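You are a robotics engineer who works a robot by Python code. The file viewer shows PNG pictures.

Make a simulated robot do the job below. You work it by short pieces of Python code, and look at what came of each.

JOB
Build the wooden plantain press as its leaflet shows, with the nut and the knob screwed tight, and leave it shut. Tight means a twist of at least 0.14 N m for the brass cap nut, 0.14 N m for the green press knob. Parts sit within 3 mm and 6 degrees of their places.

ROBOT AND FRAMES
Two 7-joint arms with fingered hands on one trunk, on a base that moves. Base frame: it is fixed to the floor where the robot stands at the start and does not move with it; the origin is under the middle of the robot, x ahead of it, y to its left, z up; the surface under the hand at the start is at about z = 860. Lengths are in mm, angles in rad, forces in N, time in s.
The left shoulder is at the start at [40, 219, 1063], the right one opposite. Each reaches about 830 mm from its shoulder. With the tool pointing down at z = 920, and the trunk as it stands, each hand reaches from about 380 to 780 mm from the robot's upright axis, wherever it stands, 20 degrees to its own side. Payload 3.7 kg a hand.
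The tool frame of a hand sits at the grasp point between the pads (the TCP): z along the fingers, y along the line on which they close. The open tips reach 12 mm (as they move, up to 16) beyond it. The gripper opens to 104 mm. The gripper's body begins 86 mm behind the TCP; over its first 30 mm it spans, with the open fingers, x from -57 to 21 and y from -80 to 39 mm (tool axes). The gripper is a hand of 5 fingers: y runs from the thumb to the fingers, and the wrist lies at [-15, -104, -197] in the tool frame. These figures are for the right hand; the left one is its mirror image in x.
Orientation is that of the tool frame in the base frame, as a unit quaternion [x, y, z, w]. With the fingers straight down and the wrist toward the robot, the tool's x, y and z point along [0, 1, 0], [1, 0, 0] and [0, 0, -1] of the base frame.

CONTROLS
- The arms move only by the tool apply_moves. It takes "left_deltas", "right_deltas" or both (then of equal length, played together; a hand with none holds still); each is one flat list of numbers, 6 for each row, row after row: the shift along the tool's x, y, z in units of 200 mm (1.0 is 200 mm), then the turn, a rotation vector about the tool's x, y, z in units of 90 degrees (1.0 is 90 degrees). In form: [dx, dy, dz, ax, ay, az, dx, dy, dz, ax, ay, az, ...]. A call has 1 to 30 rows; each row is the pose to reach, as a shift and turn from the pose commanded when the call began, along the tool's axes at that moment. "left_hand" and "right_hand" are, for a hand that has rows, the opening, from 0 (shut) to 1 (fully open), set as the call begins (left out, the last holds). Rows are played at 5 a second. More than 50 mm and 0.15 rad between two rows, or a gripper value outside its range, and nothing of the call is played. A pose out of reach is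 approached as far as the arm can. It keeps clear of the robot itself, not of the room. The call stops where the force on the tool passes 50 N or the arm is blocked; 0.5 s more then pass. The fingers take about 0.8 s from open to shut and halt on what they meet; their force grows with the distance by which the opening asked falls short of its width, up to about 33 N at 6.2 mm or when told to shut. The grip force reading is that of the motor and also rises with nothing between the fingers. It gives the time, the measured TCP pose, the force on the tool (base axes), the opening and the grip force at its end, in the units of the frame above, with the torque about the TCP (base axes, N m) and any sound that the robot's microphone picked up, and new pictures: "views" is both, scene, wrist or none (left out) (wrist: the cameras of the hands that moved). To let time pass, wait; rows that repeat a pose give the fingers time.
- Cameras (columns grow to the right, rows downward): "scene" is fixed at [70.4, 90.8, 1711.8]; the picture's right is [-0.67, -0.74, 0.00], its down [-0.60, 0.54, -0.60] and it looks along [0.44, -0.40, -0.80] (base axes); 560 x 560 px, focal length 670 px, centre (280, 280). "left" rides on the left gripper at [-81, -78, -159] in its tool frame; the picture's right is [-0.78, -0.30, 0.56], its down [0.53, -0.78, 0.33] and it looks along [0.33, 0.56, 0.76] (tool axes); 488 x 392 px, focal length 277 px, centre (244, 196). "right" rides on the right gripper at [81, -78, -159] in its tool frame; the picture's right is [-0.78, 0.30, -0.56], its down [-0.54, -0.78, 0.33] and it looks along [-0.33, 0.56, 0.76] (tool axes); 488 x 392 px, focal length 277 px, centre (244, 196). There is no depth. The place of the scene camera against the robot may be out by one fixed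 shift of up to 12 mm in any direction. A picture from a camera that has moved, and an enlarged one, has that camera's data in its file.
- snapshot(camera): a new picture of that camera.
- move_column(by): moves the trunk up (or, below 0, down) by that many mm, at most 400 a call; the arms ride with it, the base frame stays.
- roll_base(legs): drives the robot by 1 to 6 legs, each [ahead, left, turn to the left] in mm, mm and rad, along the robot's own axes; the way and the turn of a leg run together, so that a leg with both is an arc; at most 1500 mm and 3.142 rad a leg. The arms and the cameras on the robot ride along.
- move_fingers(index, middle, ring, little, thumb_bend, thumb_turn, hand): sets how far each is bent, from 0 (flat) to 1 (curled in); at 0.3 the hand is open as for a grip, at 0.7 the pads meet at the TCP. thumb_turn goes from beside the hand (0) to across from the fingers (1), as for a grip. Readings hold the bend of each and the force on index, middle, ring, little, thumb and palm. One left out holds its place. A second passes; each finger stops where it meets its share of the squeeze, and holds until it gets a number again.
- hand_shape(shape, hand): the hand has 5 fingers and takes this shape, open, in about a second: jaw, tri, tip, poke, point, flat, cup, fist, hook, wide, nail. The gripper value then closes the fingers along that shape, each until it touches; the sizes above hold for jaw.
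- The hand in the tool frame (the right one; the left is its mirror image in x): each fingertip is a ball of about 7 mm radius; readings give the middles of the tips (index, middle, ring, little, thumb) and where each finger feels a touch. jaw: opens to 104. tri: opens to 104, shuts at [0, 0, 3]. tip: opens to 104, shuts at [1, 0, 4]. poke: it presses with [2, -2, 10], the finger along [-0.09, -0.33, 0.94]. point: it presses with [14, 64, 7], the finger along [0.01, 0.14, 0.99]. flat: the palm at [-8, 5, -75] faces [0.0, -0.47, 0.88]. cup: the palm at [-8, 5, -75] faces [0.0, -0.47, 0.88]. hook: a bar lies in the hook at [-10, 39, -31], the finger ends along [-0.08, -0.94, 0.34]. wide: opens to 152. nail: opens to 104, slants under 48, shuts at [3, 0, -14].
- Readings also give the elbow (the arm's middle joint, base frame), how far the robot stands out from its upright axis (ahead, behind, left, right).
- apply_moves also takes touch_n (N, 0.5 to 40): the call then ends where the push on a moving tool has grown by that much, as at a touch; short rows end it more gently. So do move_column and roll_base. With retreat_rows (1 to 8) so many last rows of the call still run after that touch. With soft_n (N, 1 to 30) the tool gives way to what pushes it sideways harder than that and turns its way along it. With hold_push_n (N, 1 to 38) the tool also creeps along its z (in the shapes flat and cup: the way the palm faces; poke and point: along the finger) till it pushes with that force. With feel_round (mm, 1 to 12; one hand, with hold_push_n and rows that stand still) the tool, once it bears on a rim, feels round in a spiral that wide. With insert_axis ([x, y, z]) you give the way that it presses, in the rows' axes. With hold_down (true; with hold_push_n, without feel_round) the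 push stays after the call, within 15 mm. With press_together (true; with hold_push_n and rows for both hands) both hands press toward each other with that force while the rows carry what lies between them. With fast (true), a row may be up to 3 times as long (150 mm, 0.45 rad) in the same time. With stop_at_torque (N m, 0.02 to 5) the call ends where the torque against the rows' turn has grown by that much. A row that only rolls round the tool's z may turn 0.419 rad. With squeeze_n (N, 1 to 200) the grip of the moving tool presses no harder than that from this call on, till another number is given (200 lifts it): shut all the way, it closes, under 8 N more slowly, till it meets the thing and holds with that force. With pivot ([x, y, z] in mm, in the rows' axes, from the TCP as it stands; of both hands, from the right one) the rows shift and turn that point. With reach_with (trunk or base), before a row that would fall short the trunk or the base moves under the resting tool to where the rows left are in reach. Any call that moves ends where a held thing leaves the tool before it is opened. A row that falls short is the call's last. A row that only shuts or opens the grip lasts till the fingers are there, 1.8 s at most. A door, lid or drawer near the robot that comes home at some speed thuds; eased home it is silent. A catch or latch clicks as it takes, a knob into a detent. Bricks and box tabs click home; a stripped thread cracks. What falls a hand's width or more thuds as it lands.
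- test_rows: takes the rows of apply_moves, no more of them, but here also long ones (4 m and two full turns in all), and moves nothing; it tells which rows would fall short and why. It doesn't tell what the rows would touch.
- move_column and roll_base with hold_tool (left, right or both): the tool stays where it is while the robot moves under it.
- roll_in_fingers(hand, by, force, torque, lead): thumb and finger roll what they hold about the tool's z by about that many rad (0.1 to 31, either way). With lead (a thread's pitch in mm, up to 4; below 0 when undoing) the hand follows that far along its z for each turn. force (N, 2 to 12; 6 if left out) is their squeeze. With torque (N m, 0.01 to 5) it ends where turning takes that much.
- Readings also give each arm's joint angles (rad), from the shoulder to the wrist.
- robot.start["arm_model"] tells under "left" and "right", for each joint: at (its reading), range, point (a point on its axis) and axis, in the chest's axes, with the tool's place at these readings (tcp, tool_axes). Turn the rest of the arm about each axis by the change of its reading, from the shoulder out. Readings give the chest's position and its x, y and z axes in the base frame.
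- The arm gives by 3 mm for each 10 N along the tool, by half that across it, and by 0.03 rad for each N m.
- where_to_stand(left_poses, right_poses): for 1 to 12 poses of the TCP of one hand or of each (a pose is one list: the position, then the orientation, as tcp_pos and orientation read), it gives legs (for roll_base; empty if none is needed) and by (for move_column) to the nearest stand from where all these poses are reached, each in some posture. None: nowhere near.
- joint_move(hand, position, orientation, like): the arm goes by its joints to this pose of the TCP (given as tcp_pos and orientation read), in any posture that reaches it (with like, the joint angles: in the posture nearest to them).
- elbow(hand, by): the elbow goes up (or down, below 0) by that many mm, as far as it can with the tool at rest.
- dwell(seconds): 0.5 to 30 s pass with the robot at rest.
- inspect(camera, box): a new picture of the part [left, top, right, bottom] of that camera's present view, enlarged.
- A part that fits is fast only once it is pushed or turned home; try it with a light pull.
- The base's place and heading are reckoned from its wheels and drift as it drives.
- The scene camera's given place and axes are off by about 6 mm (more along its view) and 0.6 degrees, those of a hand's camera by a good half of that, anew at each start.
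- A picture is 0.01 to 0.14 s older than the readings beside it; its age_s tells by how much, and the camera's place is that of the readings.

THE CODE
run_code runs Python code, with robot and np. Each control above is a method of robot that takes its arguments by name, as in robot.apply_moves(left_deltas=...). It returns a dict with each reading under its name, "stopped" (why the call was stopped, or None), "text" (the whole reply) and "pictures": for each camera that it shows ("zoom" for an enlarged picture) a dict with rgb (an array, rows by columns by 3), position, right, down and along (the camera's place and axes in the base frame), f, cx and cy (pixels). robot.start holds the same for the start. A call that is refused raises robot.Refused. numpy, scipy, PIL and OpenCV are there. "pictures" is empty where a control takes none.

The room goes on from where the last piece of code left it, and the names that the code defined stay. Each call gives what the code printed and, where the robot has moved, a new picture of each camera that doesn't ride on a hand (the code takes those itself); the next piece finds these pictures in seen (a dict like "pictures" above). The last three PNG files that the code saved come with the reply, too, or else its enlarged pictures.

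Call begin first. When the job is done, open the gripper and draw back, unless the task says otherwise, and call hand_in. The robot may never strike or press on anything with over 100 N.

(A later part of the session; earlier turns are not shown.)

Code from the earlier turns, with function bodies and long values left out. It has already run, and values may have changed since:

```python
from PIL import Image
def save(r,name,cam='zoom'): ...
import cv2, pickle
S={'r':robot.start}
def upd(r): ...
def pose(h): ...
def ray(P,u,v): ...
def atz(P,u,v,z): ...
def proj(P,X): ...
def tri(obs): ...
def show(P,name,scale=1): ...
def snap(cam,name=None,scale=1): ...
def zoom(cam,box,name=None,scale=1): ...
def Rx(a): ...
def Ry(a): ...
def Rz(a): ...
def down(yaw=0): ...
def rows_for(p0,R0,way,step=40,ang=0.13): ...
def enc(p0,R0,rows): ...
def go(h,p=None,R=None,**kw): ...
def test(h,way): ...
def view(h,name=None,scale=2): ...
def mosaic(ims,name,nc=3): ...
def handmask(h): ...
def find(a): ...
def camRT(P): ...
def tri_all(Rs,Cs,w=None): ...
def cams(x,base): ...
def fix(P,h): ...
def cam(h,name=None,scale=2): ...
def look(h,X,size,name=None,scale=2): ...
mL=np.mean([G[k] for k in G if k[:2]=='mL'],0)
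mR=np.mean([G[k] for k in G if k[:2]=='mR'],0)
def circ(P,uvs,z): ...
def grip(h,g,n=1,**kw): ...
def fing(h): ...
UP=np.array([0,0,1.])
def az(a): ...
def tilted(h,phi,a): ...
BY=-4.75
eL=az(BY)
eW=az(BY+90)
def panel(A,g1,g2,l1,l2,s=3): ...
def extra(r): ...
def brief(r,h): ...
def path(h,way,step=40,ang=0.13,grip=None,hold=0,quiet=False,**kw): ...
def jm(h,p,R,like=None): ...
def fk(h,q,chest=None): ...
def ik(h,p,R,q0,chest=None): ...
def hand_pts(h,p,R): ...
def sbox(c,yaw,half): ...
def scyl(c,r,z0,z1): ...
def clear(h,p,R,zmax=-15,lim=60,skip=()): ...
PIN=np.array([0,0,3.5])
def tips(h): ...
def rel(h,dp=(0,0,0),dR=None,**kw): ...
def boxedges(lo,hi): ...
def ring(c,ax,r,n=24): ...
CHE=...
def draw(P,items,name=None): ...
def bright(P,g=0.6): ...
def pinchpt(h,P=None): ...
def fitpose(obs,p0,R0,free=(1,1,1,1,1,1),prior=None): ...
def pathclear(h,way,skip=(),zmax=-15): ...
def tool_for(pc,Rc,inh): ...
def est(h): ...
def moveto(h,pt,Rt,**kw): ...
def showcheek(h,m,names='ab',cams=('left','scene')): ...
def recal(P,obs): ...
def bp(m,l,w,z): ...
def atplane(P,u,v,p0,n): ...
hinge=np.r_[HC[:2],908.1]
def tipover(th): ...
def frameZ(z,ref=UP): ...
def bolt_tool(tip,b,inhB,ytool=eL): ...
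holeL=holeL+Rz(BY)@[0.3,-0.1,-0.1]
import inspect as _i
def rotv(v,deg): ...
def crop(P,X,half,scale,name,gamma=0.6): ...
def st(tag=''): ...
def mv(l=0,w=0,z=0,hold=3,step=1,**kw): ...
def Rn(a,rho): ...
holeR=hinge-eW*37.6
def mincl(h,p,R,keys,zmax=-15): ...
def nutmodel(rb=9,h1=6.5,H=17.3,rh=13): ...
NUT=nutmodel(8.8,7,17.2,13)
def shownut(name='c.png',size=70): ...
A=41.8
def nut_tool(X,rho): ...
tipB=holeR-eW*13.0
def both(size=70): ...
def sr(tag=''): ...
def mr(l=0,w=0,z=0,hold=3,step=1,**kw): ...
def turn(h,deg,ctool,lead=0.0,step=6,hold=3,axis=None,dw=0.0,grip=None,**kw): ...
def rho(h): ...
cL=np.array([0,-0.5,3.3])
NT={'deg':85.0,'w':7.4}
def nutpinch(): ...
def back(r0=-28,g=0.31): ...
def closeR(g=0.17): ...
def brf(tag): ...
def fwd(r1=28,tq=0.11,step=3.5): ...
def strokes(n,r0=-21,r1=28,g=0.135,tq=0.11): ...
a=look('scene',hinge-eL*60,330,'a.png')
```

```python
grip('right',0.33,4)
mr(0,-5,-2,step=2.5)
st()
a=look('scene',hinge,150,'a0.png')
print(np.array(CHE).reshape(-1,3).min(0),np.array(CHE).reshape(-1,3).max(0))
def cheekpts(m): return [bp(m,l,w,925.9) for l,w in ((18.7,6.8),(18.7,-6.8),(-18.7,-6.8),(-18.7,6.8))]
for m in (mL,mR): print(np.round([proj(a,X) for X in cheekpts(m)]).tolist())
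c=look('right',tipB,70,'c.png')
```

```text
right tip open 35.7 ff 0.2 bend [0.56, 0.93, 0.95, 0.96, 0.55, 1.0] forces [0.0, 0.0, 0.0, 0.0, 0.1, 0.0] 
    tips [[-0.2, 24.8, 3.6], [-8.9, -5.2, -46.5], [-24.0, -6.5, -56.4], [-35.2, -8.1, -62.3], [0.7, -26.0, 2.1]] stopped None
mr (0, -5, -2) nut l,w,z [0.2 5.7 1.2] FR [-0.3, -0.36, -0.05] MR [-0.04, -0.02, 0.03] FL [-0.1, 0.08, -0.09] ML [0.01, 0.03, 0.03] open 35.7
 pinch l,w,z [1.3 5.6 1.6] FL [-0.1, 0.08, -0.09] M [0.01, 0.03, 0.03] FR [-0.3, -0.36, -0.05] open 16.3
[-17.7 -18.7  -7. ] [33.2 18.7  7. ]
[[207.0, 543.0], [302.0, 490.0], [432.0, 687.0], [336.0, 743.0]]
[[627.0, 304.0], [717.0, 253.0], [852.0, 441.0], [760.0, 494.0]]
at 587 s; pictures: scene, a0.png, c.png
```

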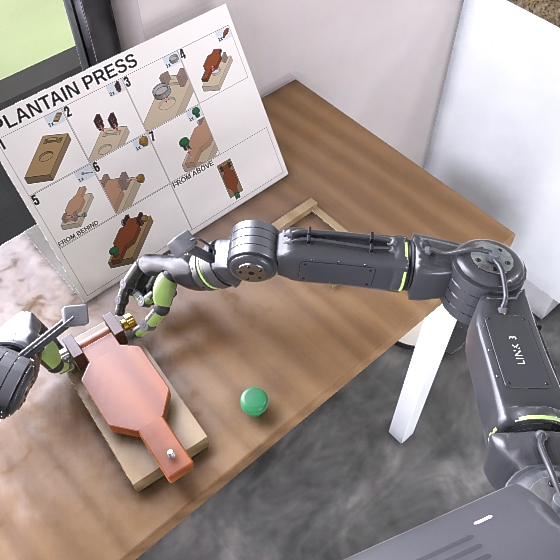

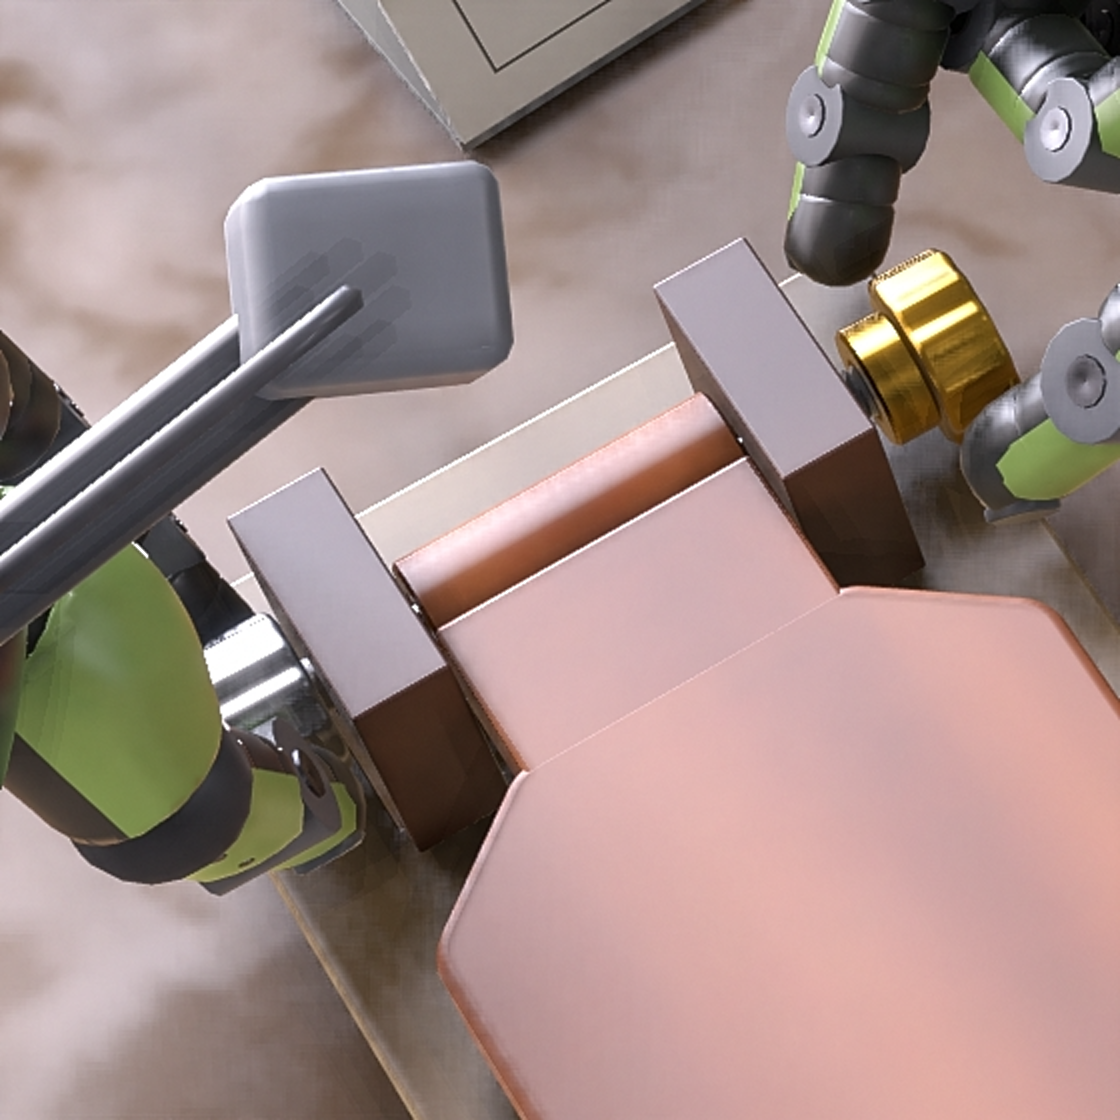

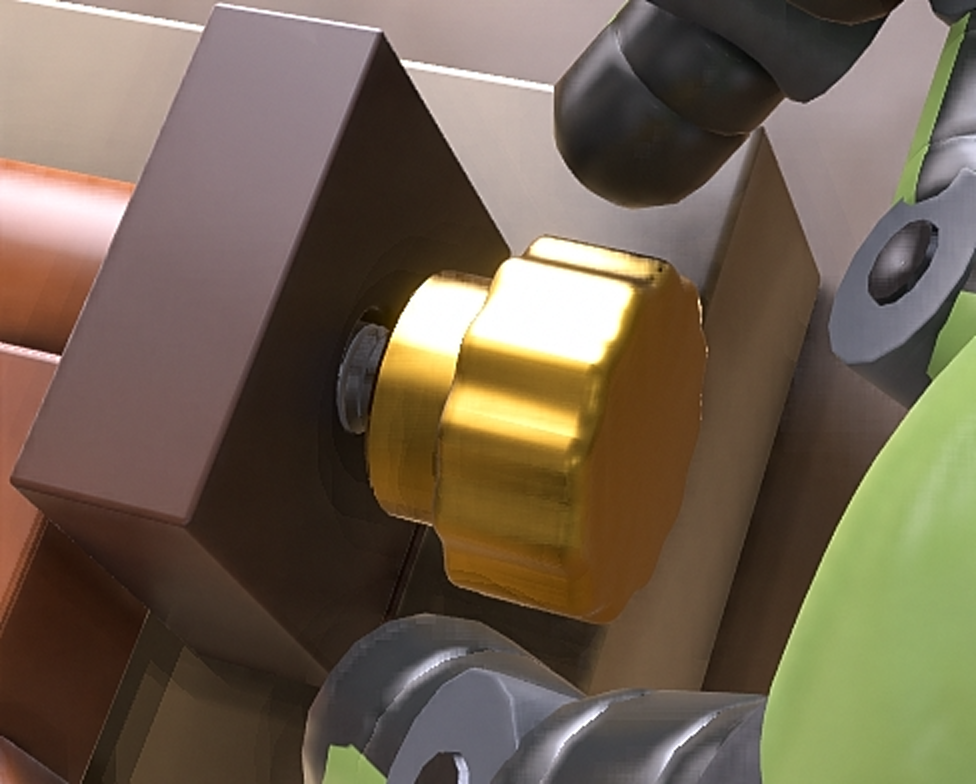

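```python
def refit(P,uvL,uvR):
    global eL,eW,BY,hinge,mL,mR,holeL,holeR,tipB
    Q=np.array([atz(P,*uv,925.9) for uv in list(uvL)+list(uvR)])
    cl,cr=Q[:4].mean(0),Q[4:].mean(0); d=cl-cr; 
    print('centres',cl,cr,'yaw',np.degrees(np.arctan2(-d[0],d[1])),'dist',np.linalg.norm(d))
    return cl,cr
cl,cr=refit(a,[(228,519),(321,467),(445,665),(355,718)],[(654,287),(744,238),(874,427),(785,477)])
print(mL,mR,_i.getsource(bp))
Ps=look('scene',np.array([400,-20,900.]),200,'a.png')
```

```text
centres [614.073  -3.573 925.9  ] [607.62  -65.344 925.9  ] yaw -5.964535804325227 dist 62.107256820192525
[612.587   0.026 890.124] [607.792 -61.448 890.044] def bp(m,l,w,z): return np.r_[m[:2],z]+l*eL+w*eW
at 587 s; pictures: a.png
```

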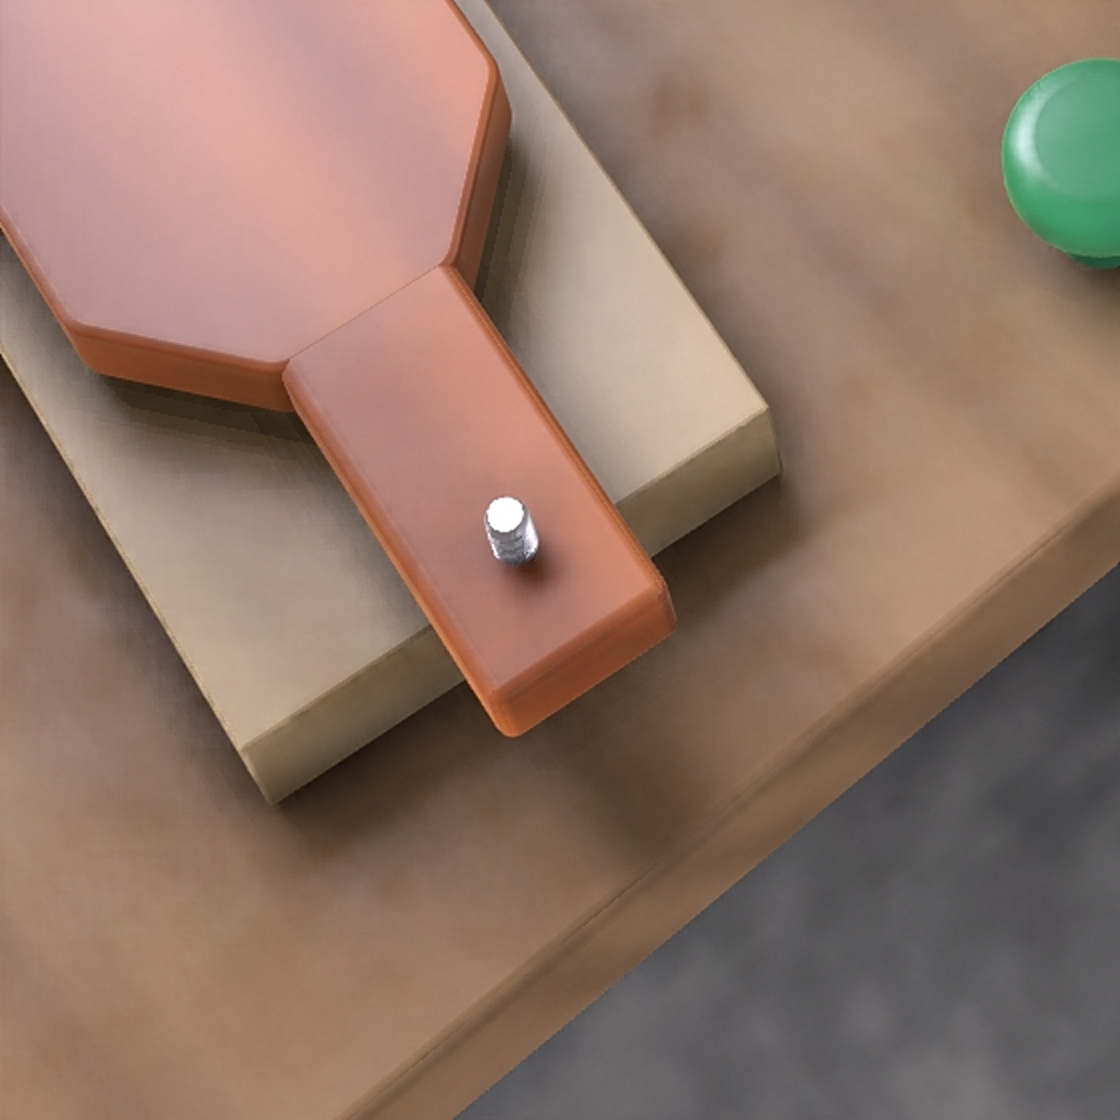

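```python
stud=atz(Ps,506,515,933); hinge=np.r_[(cl+cr)[:2]/2,908.1]; d=hinge-stud; print(stud,np.degrees(np.arctan2(d[1],d[0])),np.linalg.norm(d[:2]))
BY=-5.9; eL=az(BY); eW=az(BY+90)
holeR=hinge-eW*37.6; holeL=hinge+eW*37.6; tipB=holeR-eW*13.0
def measure(name=None):
    P=look('scene',tipB,115,scale=1); im=P['rgb']; hsv=cv2.cvtColor(im,cv2.COLOR_RGB2HSV)
    m=((hsv[...,0]>=15)&(hsv[...,0]<=32)&(hsv[...,1]>150)&(hsv[...,2]>45)).astype(np.uint8)
    m=cv2.morphologyEx(m,cv2.MORPH_OPEN,np.ones((2,2),np.uint8))
    v,u=np.nonzero(m); uv=np.c_[u,v]+0.5; c0=proj(P,tipB); k=np.linalg.norm(uv-c0,axis=1)<110; uv=uv[k]
    vd=tipB-P['position']; n=vd-eW*(vd@eW); n/=np.linalg.norm(n); t=np.cross(eW,n); t*=np.sign(t@eL)
    hull=cv2.convexHull(uv.astype(np.float32))[:,0]
    X=np.array([atplane(P,*q,tipB,n) for q in hull])-holeR
    w=-(X@eW); s=X@t
    if name: Image.fromarray(cv2.resize(cv2.polylines(im.copy(),[hull.astype(np.int32)],True,(0,255,255)),None,fx=2,fy=2)).save(name)
    return w.min(),w.max(),s.min(),s.max()
print(np.round(measure(),2))
NT['face']=6.0   # boss face to cheek
def nutpinch(): return holeR-eW*(NT['face']+13.0)
back(-21); brf('back'); print(np.round(measure('a.png'),2))
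c=look('right',tipB,70); draw(c,[(NUT,holeR-eW*NT['face'],frameZ(-eW))],'c.png')
```

```text
[398.625 -13.284 933.   ] -5.697824028681802 213.27553154982039
[  4.23  23.95 -13.35  11.42]
back t 590.3 tot 167 rho -21 e [1.6 0.8 0.3] ff 0.1 1.1 FR [0.1 0.2 0.1] FL [-0.3  0.3 -0.1] TR 0.02 TL 0.01
[  4.41  24.07 -14.02  10.34]
at 590 s; pictures: scene, a.png, c.png
```

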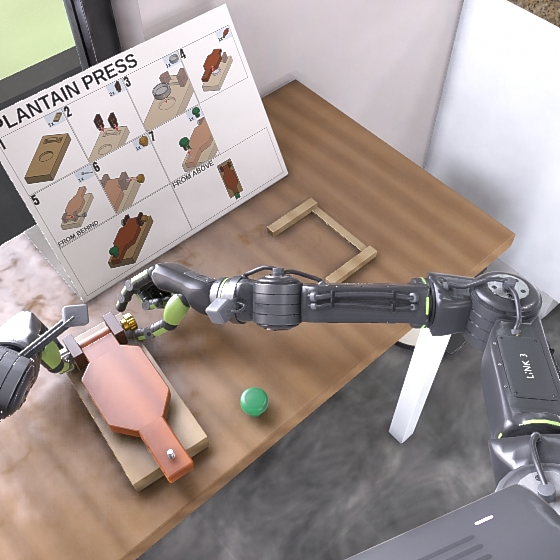

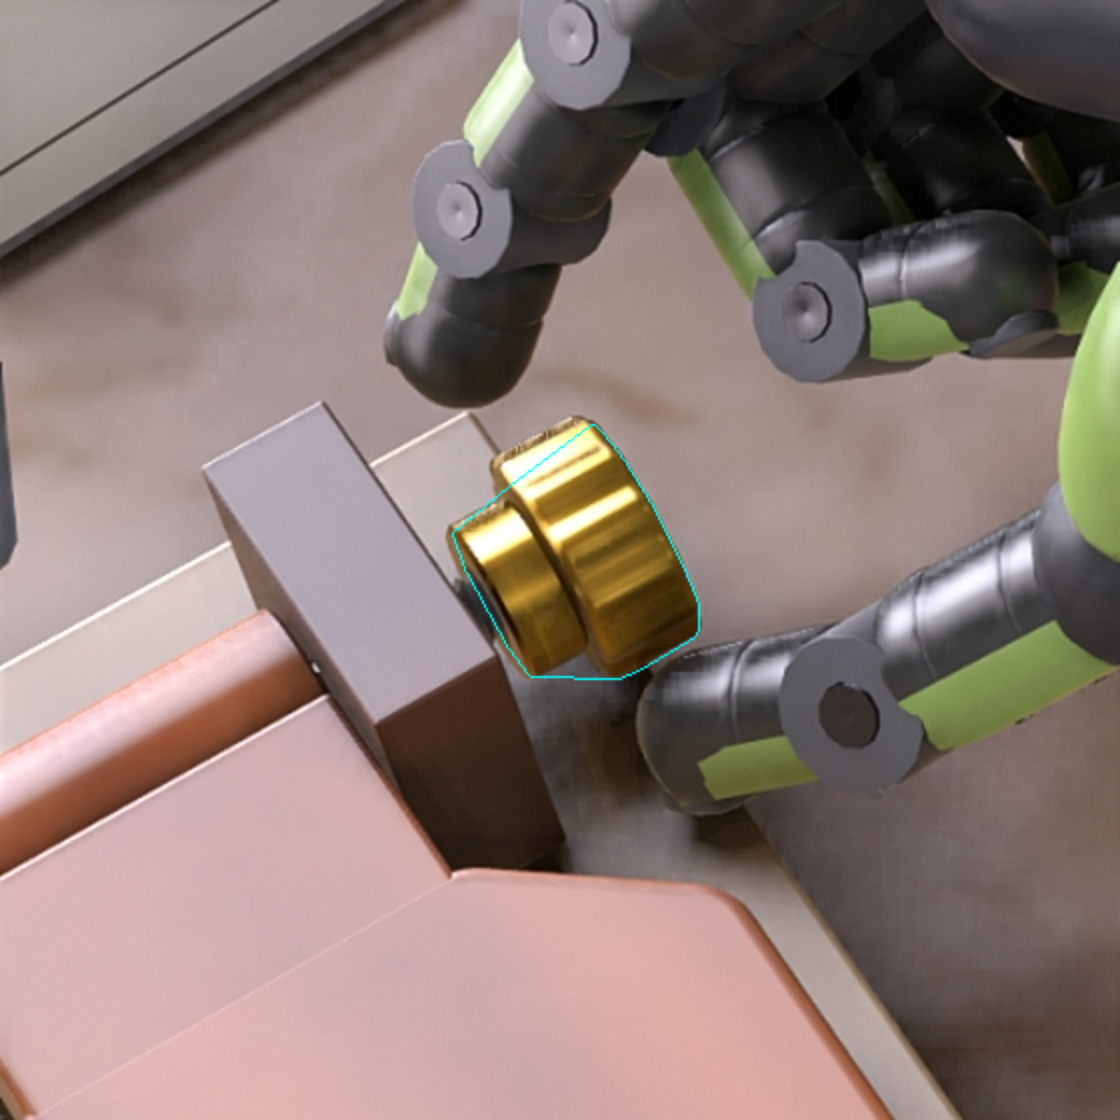

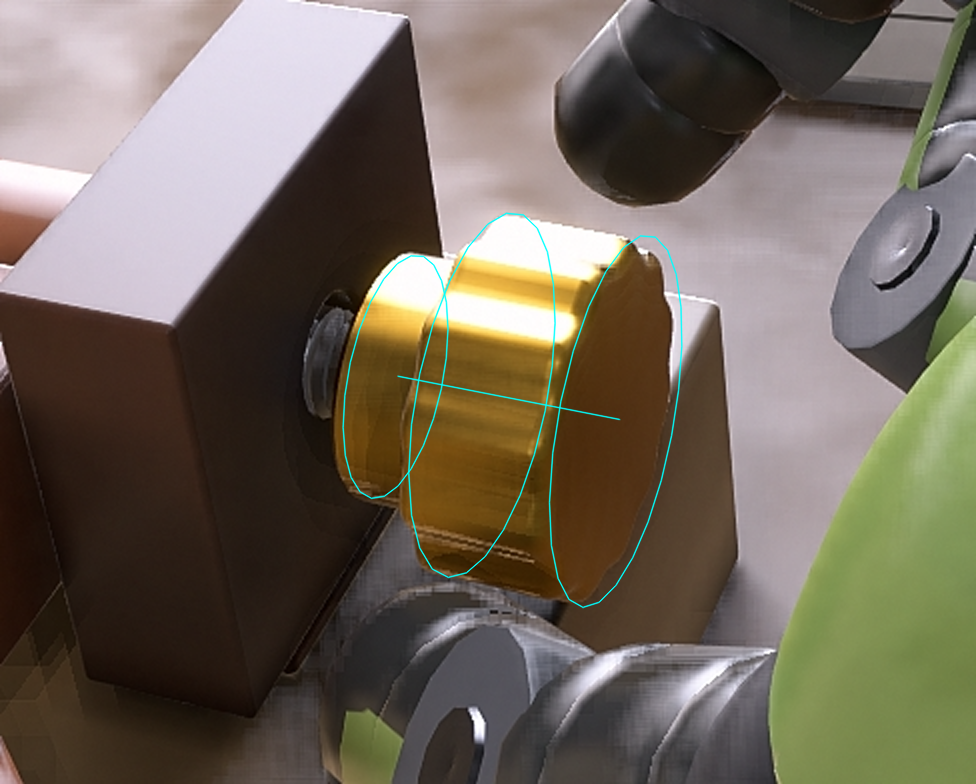

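```python
NT['face']=5.2
def nutpinch(): return holeR-eW*(NT['face']+12.8)-eL*0.3-UP*0.3
def centre(tol=1.0,n=3):
    for i in range(n):
        p,R=est('right'); e=nutpinch()-(p+R@PIN)
        if np.linalg.norm(e)<tol: break
        p0,R0=pose('right'); upd(robot.apply_moves(right_deltas=enc(p0,R0,[(p0+0.7*e,R0)]*3)))
    return e
grip('right',0.35,2); centre(); brf('centred')
closeR(0.16); brf('closed'); print(S['r']['right_fingertips'],S['r'].get('right_touch'))
ims=[look('right',tipB,70,scale=1)['rgb']]
for r1 in (-5,11,27):
    r=fwd(r1); brf('fwd'); print('   ',S['r']['right_fingertips'][0],S['r']['right_fingertips'][4],S['r'].get('right_touch'),np.round(measure(),1))
    ims.append(look('right',tipB,70,scale=1)['rgb'])
    if r['stopped']: break
while len(ims)<4: ims.append(ims[0]*0)
Image.fromarray(cv2.resize(np.vstack([np.hstack(ims[:2]),np.hstack(ims[2:])]),None,fx=1.5,fy=1.5)).save('c.png')
```

```text
right tip open 34.5 ff 0.0 bend [0.56, 0.93, 0.95, 0.96, 0.56, 1.0] forces [0.0, 0.0, 0.0, 0.0, 2.1, 0.0] 
    tips [[-0.2, 24.8, 4.4], [-8.9, -5.2, -46.5], [-25.5, -6.9, -55.4], [-36.0, -8.1, -61.7], [0.6, -25.6, 2.8]] stopped None
centred t 592.3 tot 167 rho -21 e [1.  0.2 0.1] ff 0.1 2.8 FR [1.  0.4 3.1] FL [0.3 0.2 0.1] TR 0.03 TL 0.02
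closed t 594.6 tot 167 rho -21 e [ 0.8 -0.6 -0.2] ff 7.4 7.5 FR [0.5 0.2 0.5] FL [ 0.  -0.5  0. ] TR -0.04 TL 0.01
[[-0.4, 17.0, 3.3], [-7.8, -3.7, -58.8], [-25.0, -4.6, -66.0], [-36.7, -4.8, -70.3], [-0.2, -17.1, 3.0]] [[1.0, 12.1, 2.3], None, None, None, [1.3, -12.7, 1.5]]
fwd t 596.1 tot 183 rho -5 e [ 0.8 -0.6 -0.2] ff 7.1 8.1 FR [-0.1 -0.5 -0.5] FL [0.3 0.3 0.1] TR 0.01 TL 0.02
    [-0.3, 16.4, 4.5] [-0.2, -17.1, 3.0] [[0.2, 11.6, 2.4], None, None, None, [-0.4, -12.8, 2.7]] [  4.4  23.9 -11.3  13. ]
fwd t 598.0 tot 199 rho 11 e [0.1 0.8 0.2] ff 9.8 10.3 FR [-1.  -1.  -1.1] FL [-0.3  0.9  0.1] TR -0.04 TL 0.03
    [-0.2, 16.5, 4.1] [0.2, -17.2, 3.0] [[1.4, 11.9, 3.8], None, None, None, [0.6, -11.8, 1.6]] [ 3.9 23.5 -8.  12.4]
fwd t 599.5 tot 215 rho 27 e [0.  0.3 1.2] ff 9.6 8.3 FR [-0.4 -0.5 -1.5] FL [-0.   1.1 -0.3] TR -0.05 TL 0.02
    [-0.2, 16.5, 4.1] [0.7, -17.1, 3.4] [[0.1, 12.9, 4.1], None, None, None, [-0.3, -11.4, 2.8]] [ 4.1 23.6 -8.  13.4]
at 600 s; pictures: scene, c.png
```

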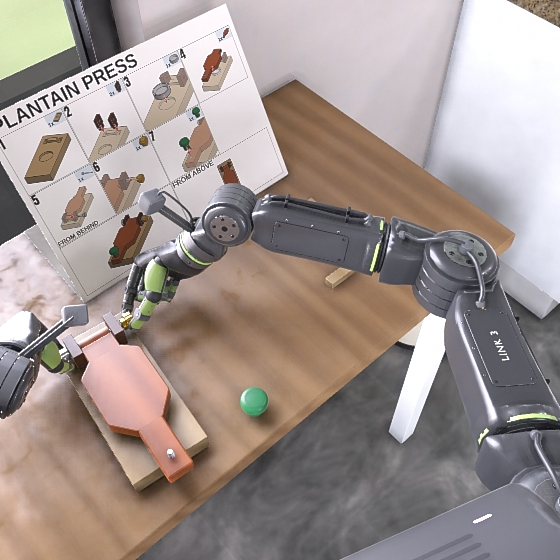

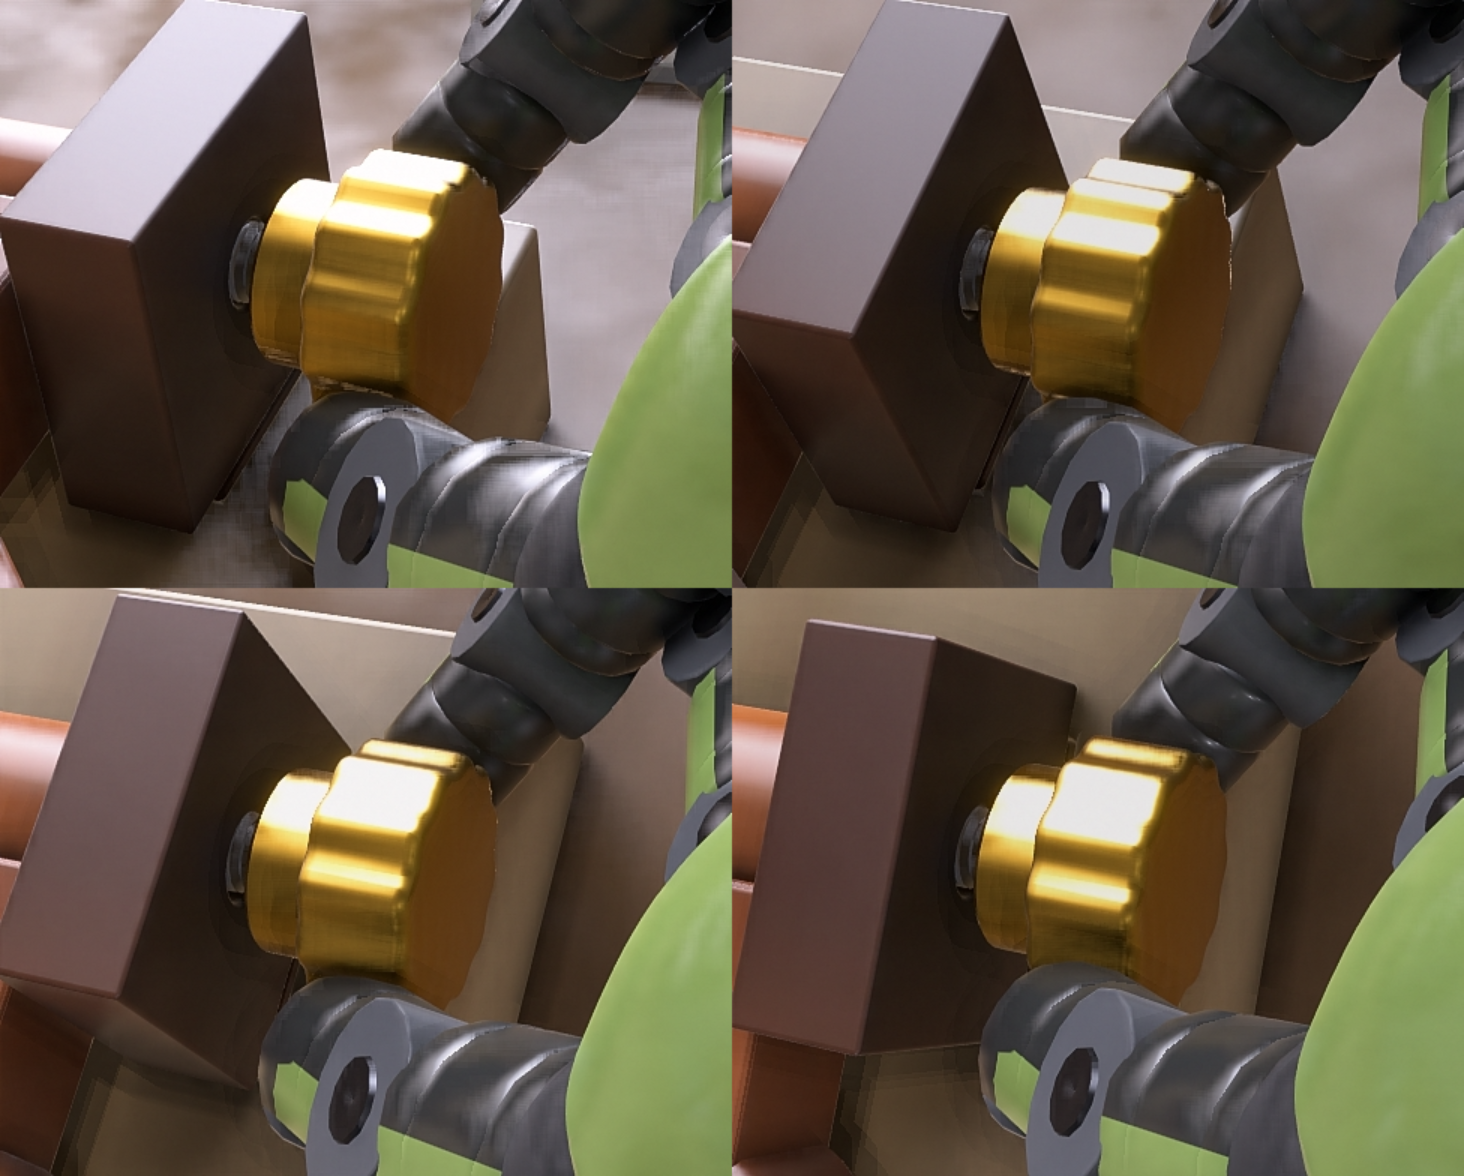

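```python
LOG=[]
def strokes(n,r0=-15,r1=26,g=0.16,tq=0.11,step=3.5):
    for i in range(n):
        back(r0,0.32); m=measure(); face=m[1]-18.9
        if abs(face-NT['face'])>3: print('measure odd',m); return False
        NT['face']=0.3*NT['face']+0.7*face
        e=centre(1.3,2); fb=np.linalg.norm(S['r']['right_mean force'])
        closeR(g); ff=S['r']['right_finger forces']; T=S['r']['right_fingertips']; sep=T[0][1]-T[4][1]
        if sep<31 or min(ff[0],ff[4])<2: brf('grip odd sep %.1f'%sep); return False
        r=fwd(r1,tq,step); T=S['r']['right_fingertips']; sep2=T[0][1]-T[4][1]
        brf('face %.2f fb %.1f ff0 %.0f sep %.1f %.1f'%(face,fb,ff[0],sep,sep2)); LOG.append((NT['deg'],face))
        if r['stopped'] or sep2<31: return False
    return True
strokes(8)
c=look('right',tipB,60,'c.png'); a=look('scene',hinge,150,'a.png')
```

```text
face 5.05 fb 0.4 ff0 14 sep 33.5 32.9 t 609.2 tot 256 rho 26 e [0.7 0.5 0.1] ff 17.3 17.6 FR [-0.7  0.4  0.1] FL [ 0.4 -0.5  0.2] TR 0.00 TL 0.01
face 4.82 fb 0.5 ff0 19 sep 32.3 31.9 t 618.2 tot 297 rho 26 e [ 2.4  0.3 -0.6] ff 13.7 14.3 FR [-0.6 -0.3  0.2] FL [0.8 0.5 0.2] TR -0.04 TL 0.05
face 5.17 fb 0.4 ff0 12 sep 34.0 33.0 t 627.4 tot 338 rho 26 e [ 0.7 -0.9  0.2] ff 15.1 14.7 FR [-0.4  0.2 -0.3] FL [ 0.1 -0.4  0. ] TR -0.01 TL 0.02
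face 5.07 fb 0.4 ff0 9 sep 33.3 32.7 t 637.2 tot 379 rho 26 e [ 0.  -0.1  0.4] ff 13.1 12.7 FR [ 0.2  0.7 -0.1] FL [ 0.4 -0.7 -0.2] TR 0.00 TL 0.02
face 4.67 fb 0.1 ff0 10 sep 34.5 32.5 t 645.7 tot 420 rho 26 e [ 1.7  0.2 -0.4] ff 12.1 11.0 FR [ 0.8 -0.8  0.1] FL [0.1 0.6 0.1] TR -0.04 TL 0.03
face 4.60 fb 0.4 ff0 17 sep 33.0 31.4 t 654.6 tot 461 rho 26 e [-1.7 -0.3 -1.7] ff 14.5 14.4 FR [-0.2  0.  -0. ] FL [ 0.  -0.4  0. ] TR -0.03 TL 0.06
face 4.75 fb 0.5 ff0 14 sep 33.6 33.3 t 662.8 tot 501 rho 25 e [ 0.  -0.3 -0. ] ff 16.2 16.3 FR [-0.4 -1.  -0. ] FL [ 0.4  0.9 -0. ] TR -0.02 TL 0.05
face 4.87 fb 1.0 ff0 14 sep 32.9 33.6 t 671.9 tot 542 rho 26 e [-0.7  1.5  0.4] ff 12.5 12.8 FR [-0.6 -1.9 -0.2] FL [0.3 1.4 0. ] TR -0.03 TL 0.03
at 672 s; pictures: scene, c.png, a.png
```

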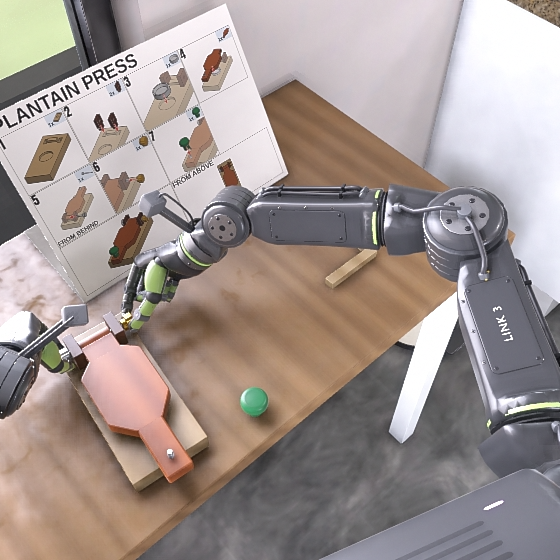

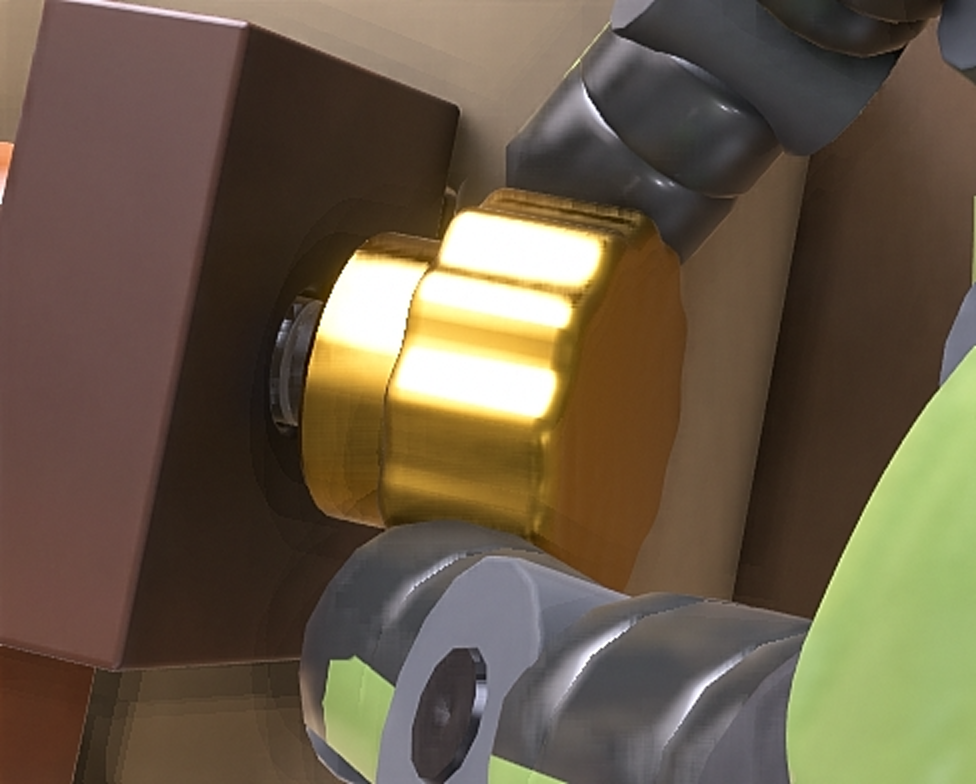

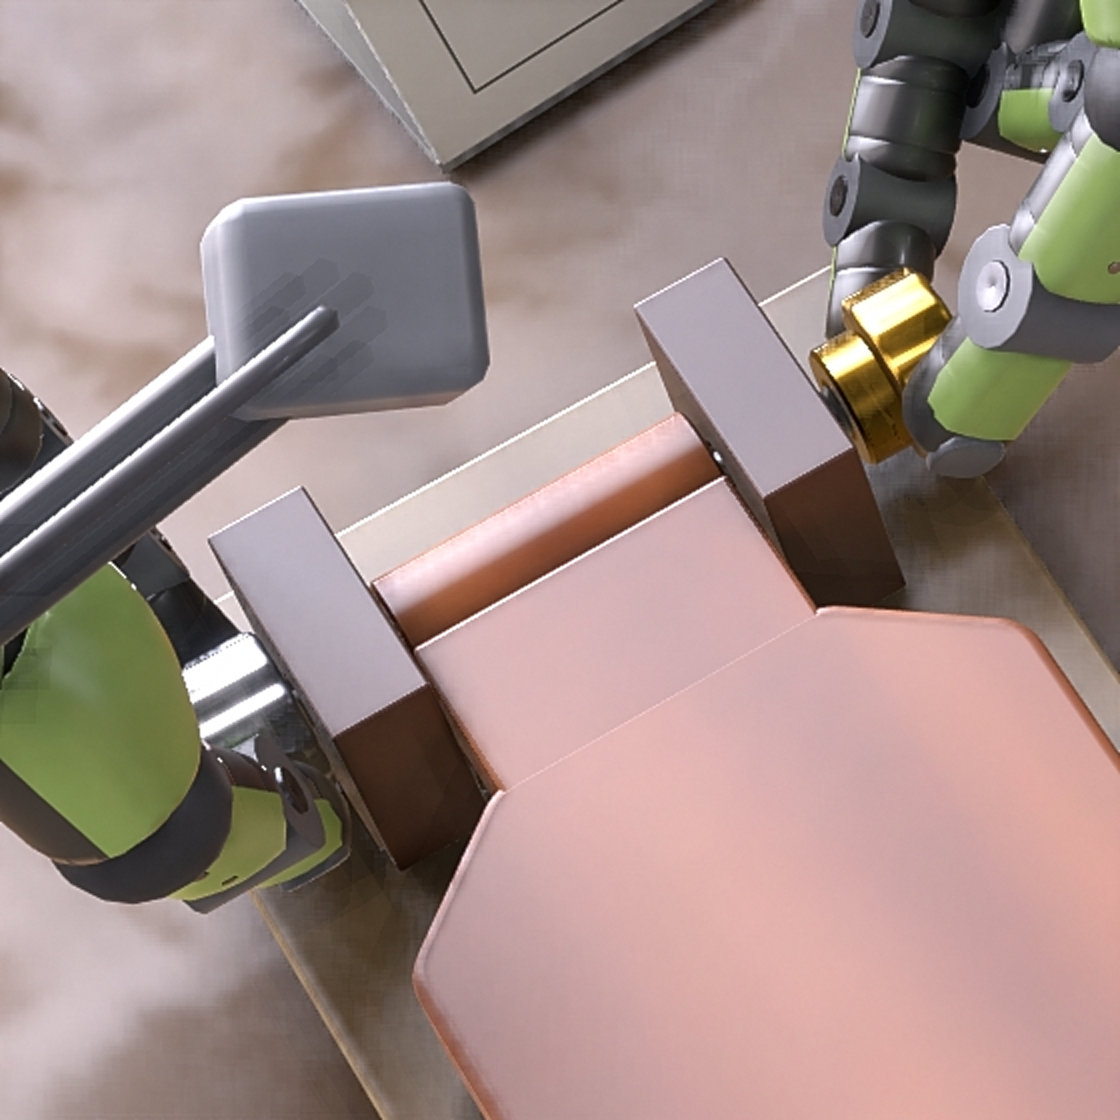

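```python
print(S['r']['right_joint angles'],S['r']['right_elbow'],S['r']['chest position'] if 'chest position' in S['r'] else '')
strokes(8)
print(S['r']['right_joint angles'],S['r']['right_elbow']); st()
c=look('right',tipB,50,'c.png'); b=look('left',holeL,60,'b.png')
```

```text
[1.726, 0.648, -1.918, 1.314, 2.147, -0.696, 0.969] [301.7, -393.7, 1121.3] [2.9, -0.5, 1089.5]
   !! stopped in row 10 (right hand): the torque grew by the amount asked; the commanded pose is now the measured one
face 4.92 fb 0.6 ff0 17 sep 31.2 29.9 t 682.1 tot 571 rho 14 e [-0.1  6.   3. ] ff 17.8 11.8 FR [ 0.3  0.2 -0.1] FL [-0.1 -0.1  0. ] TR 0.02 TL 0.03
[1.805, 0.686, -2.051, 1.491, 1.943, -0.422, 1.11] [290.4, -404.7, 1142.5]
 pinch l,w,z [0.6 5.  0.9] FL [-0.13, -0.06, 0.04] M [-0.01, 0.03, -0.02] FR [0.28, 0.21, -0.09] open 16.4
at 682 s; pictures: scene, c.png, b.png
```

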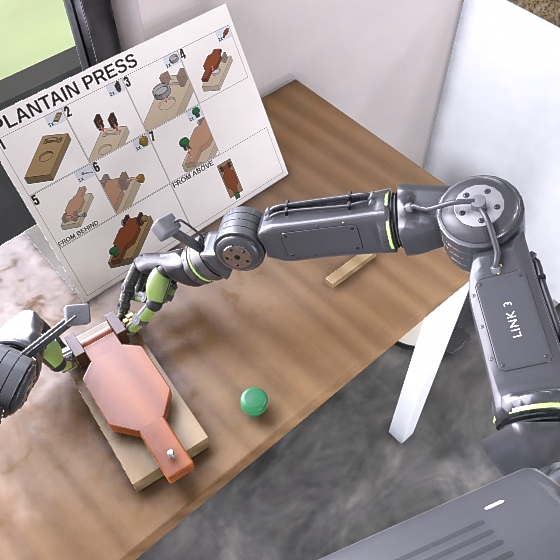

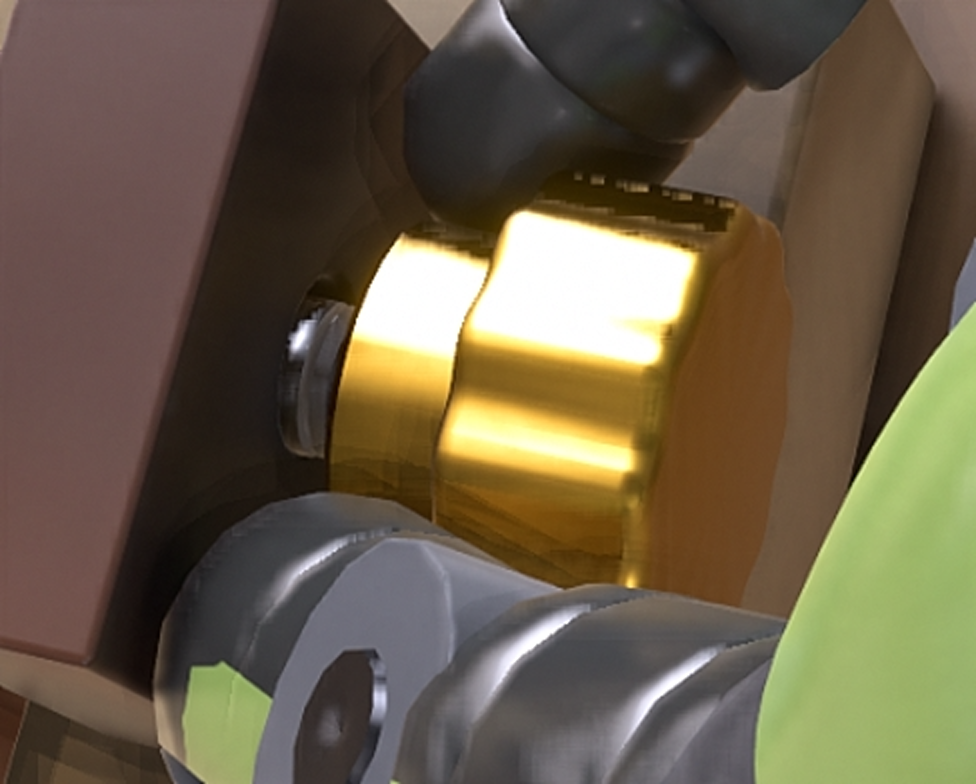

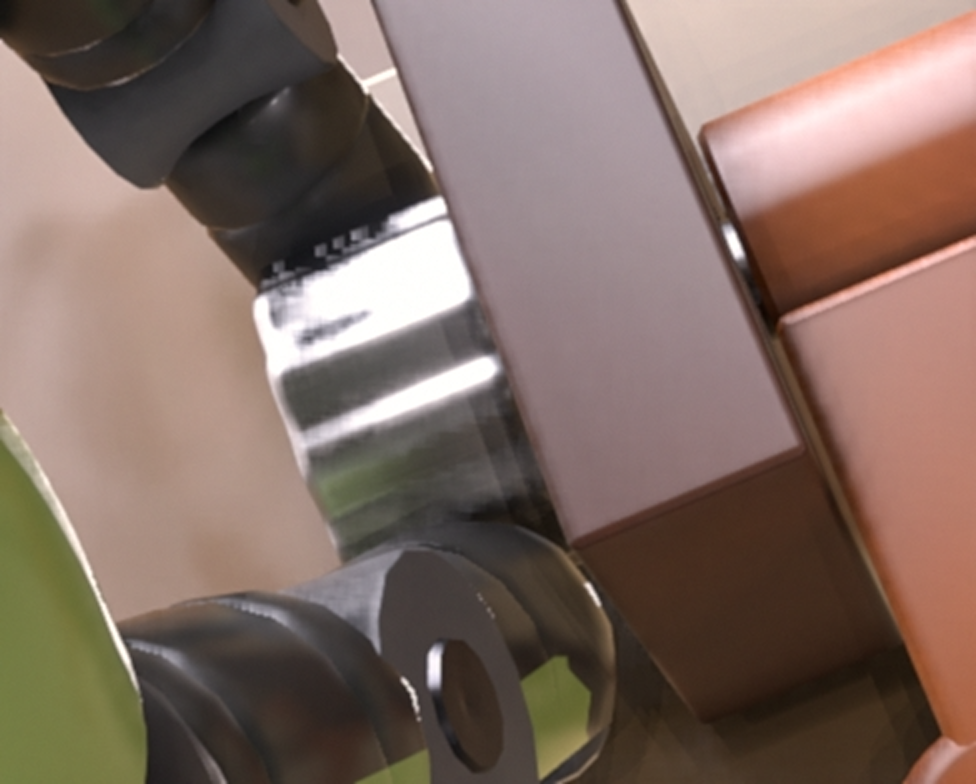

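```python
print(S['r']['right_fingertips'],S['r'].get('right_touch'))
grip('right',0.36,4)
mr(0,-22,0,step=6)
r=upd(robot.elbow(hand='right',by=-110)); extra(r); print(r['right_joint angles'],r['right_elbow'],r.get('chest position')); st()
a=look('scene',hinge,150,'a0.png'); Ps=look('scene',np.array([400,-20,900.]),200,'a.png')
c=look('right',tipB,60,'c.png')
```

```text
[[1.5, 13.8, 3.4], [-8.9, -1.5, -58.8], [-24.5, -3.8, -65.3], [-36.8, -5.0, -71.8], [0.6, -16.1, 3.3]] [[-0.5, 12.9, 5.5], None, None, None, [-0.5, -15.3, 6.1]]
  right tip open 37.2 ff 0.2 bend [0.55, 0.93, 0.95, 0.96, 0.56, 1.0] forces [0.1, 0.0, 0.0, 0.0, 0.0, 0.0] 
    tips [[0.4, 26.6, 4.0], [-9.7, -3.9, -46.2], [-25.0, -7.7, -55.2], [-37.1, -8.0, -62.0], [0.4, -26.9, 3.2]] stopped None
mr (0, -22, 0) nut l,w,z [ -0.9 -11.9   2.2] FR [0.31, -0.02, -0.41] MR [0.01, 0.03, 0.0] FL [0.76, 0.07, -0.15] ML [0.0, -0.01, 0.02] open 37.2
[1.267, 0.766, -1.22, 1.496, 1.475, -0.853, 1.133] [271.1, -425.4, 1026.1] [3.2, -0.9, 1092.0]
 pinch l,w,z [0.6 5.1 0.8] FL [0.76, 0.07, -0.15] M [-0.02, 0.0, 0.02] FR [0.31, -0.02, -0.41] open 16.4
at 687 s; pictures: scene, a0.png, a.png, c.png
```

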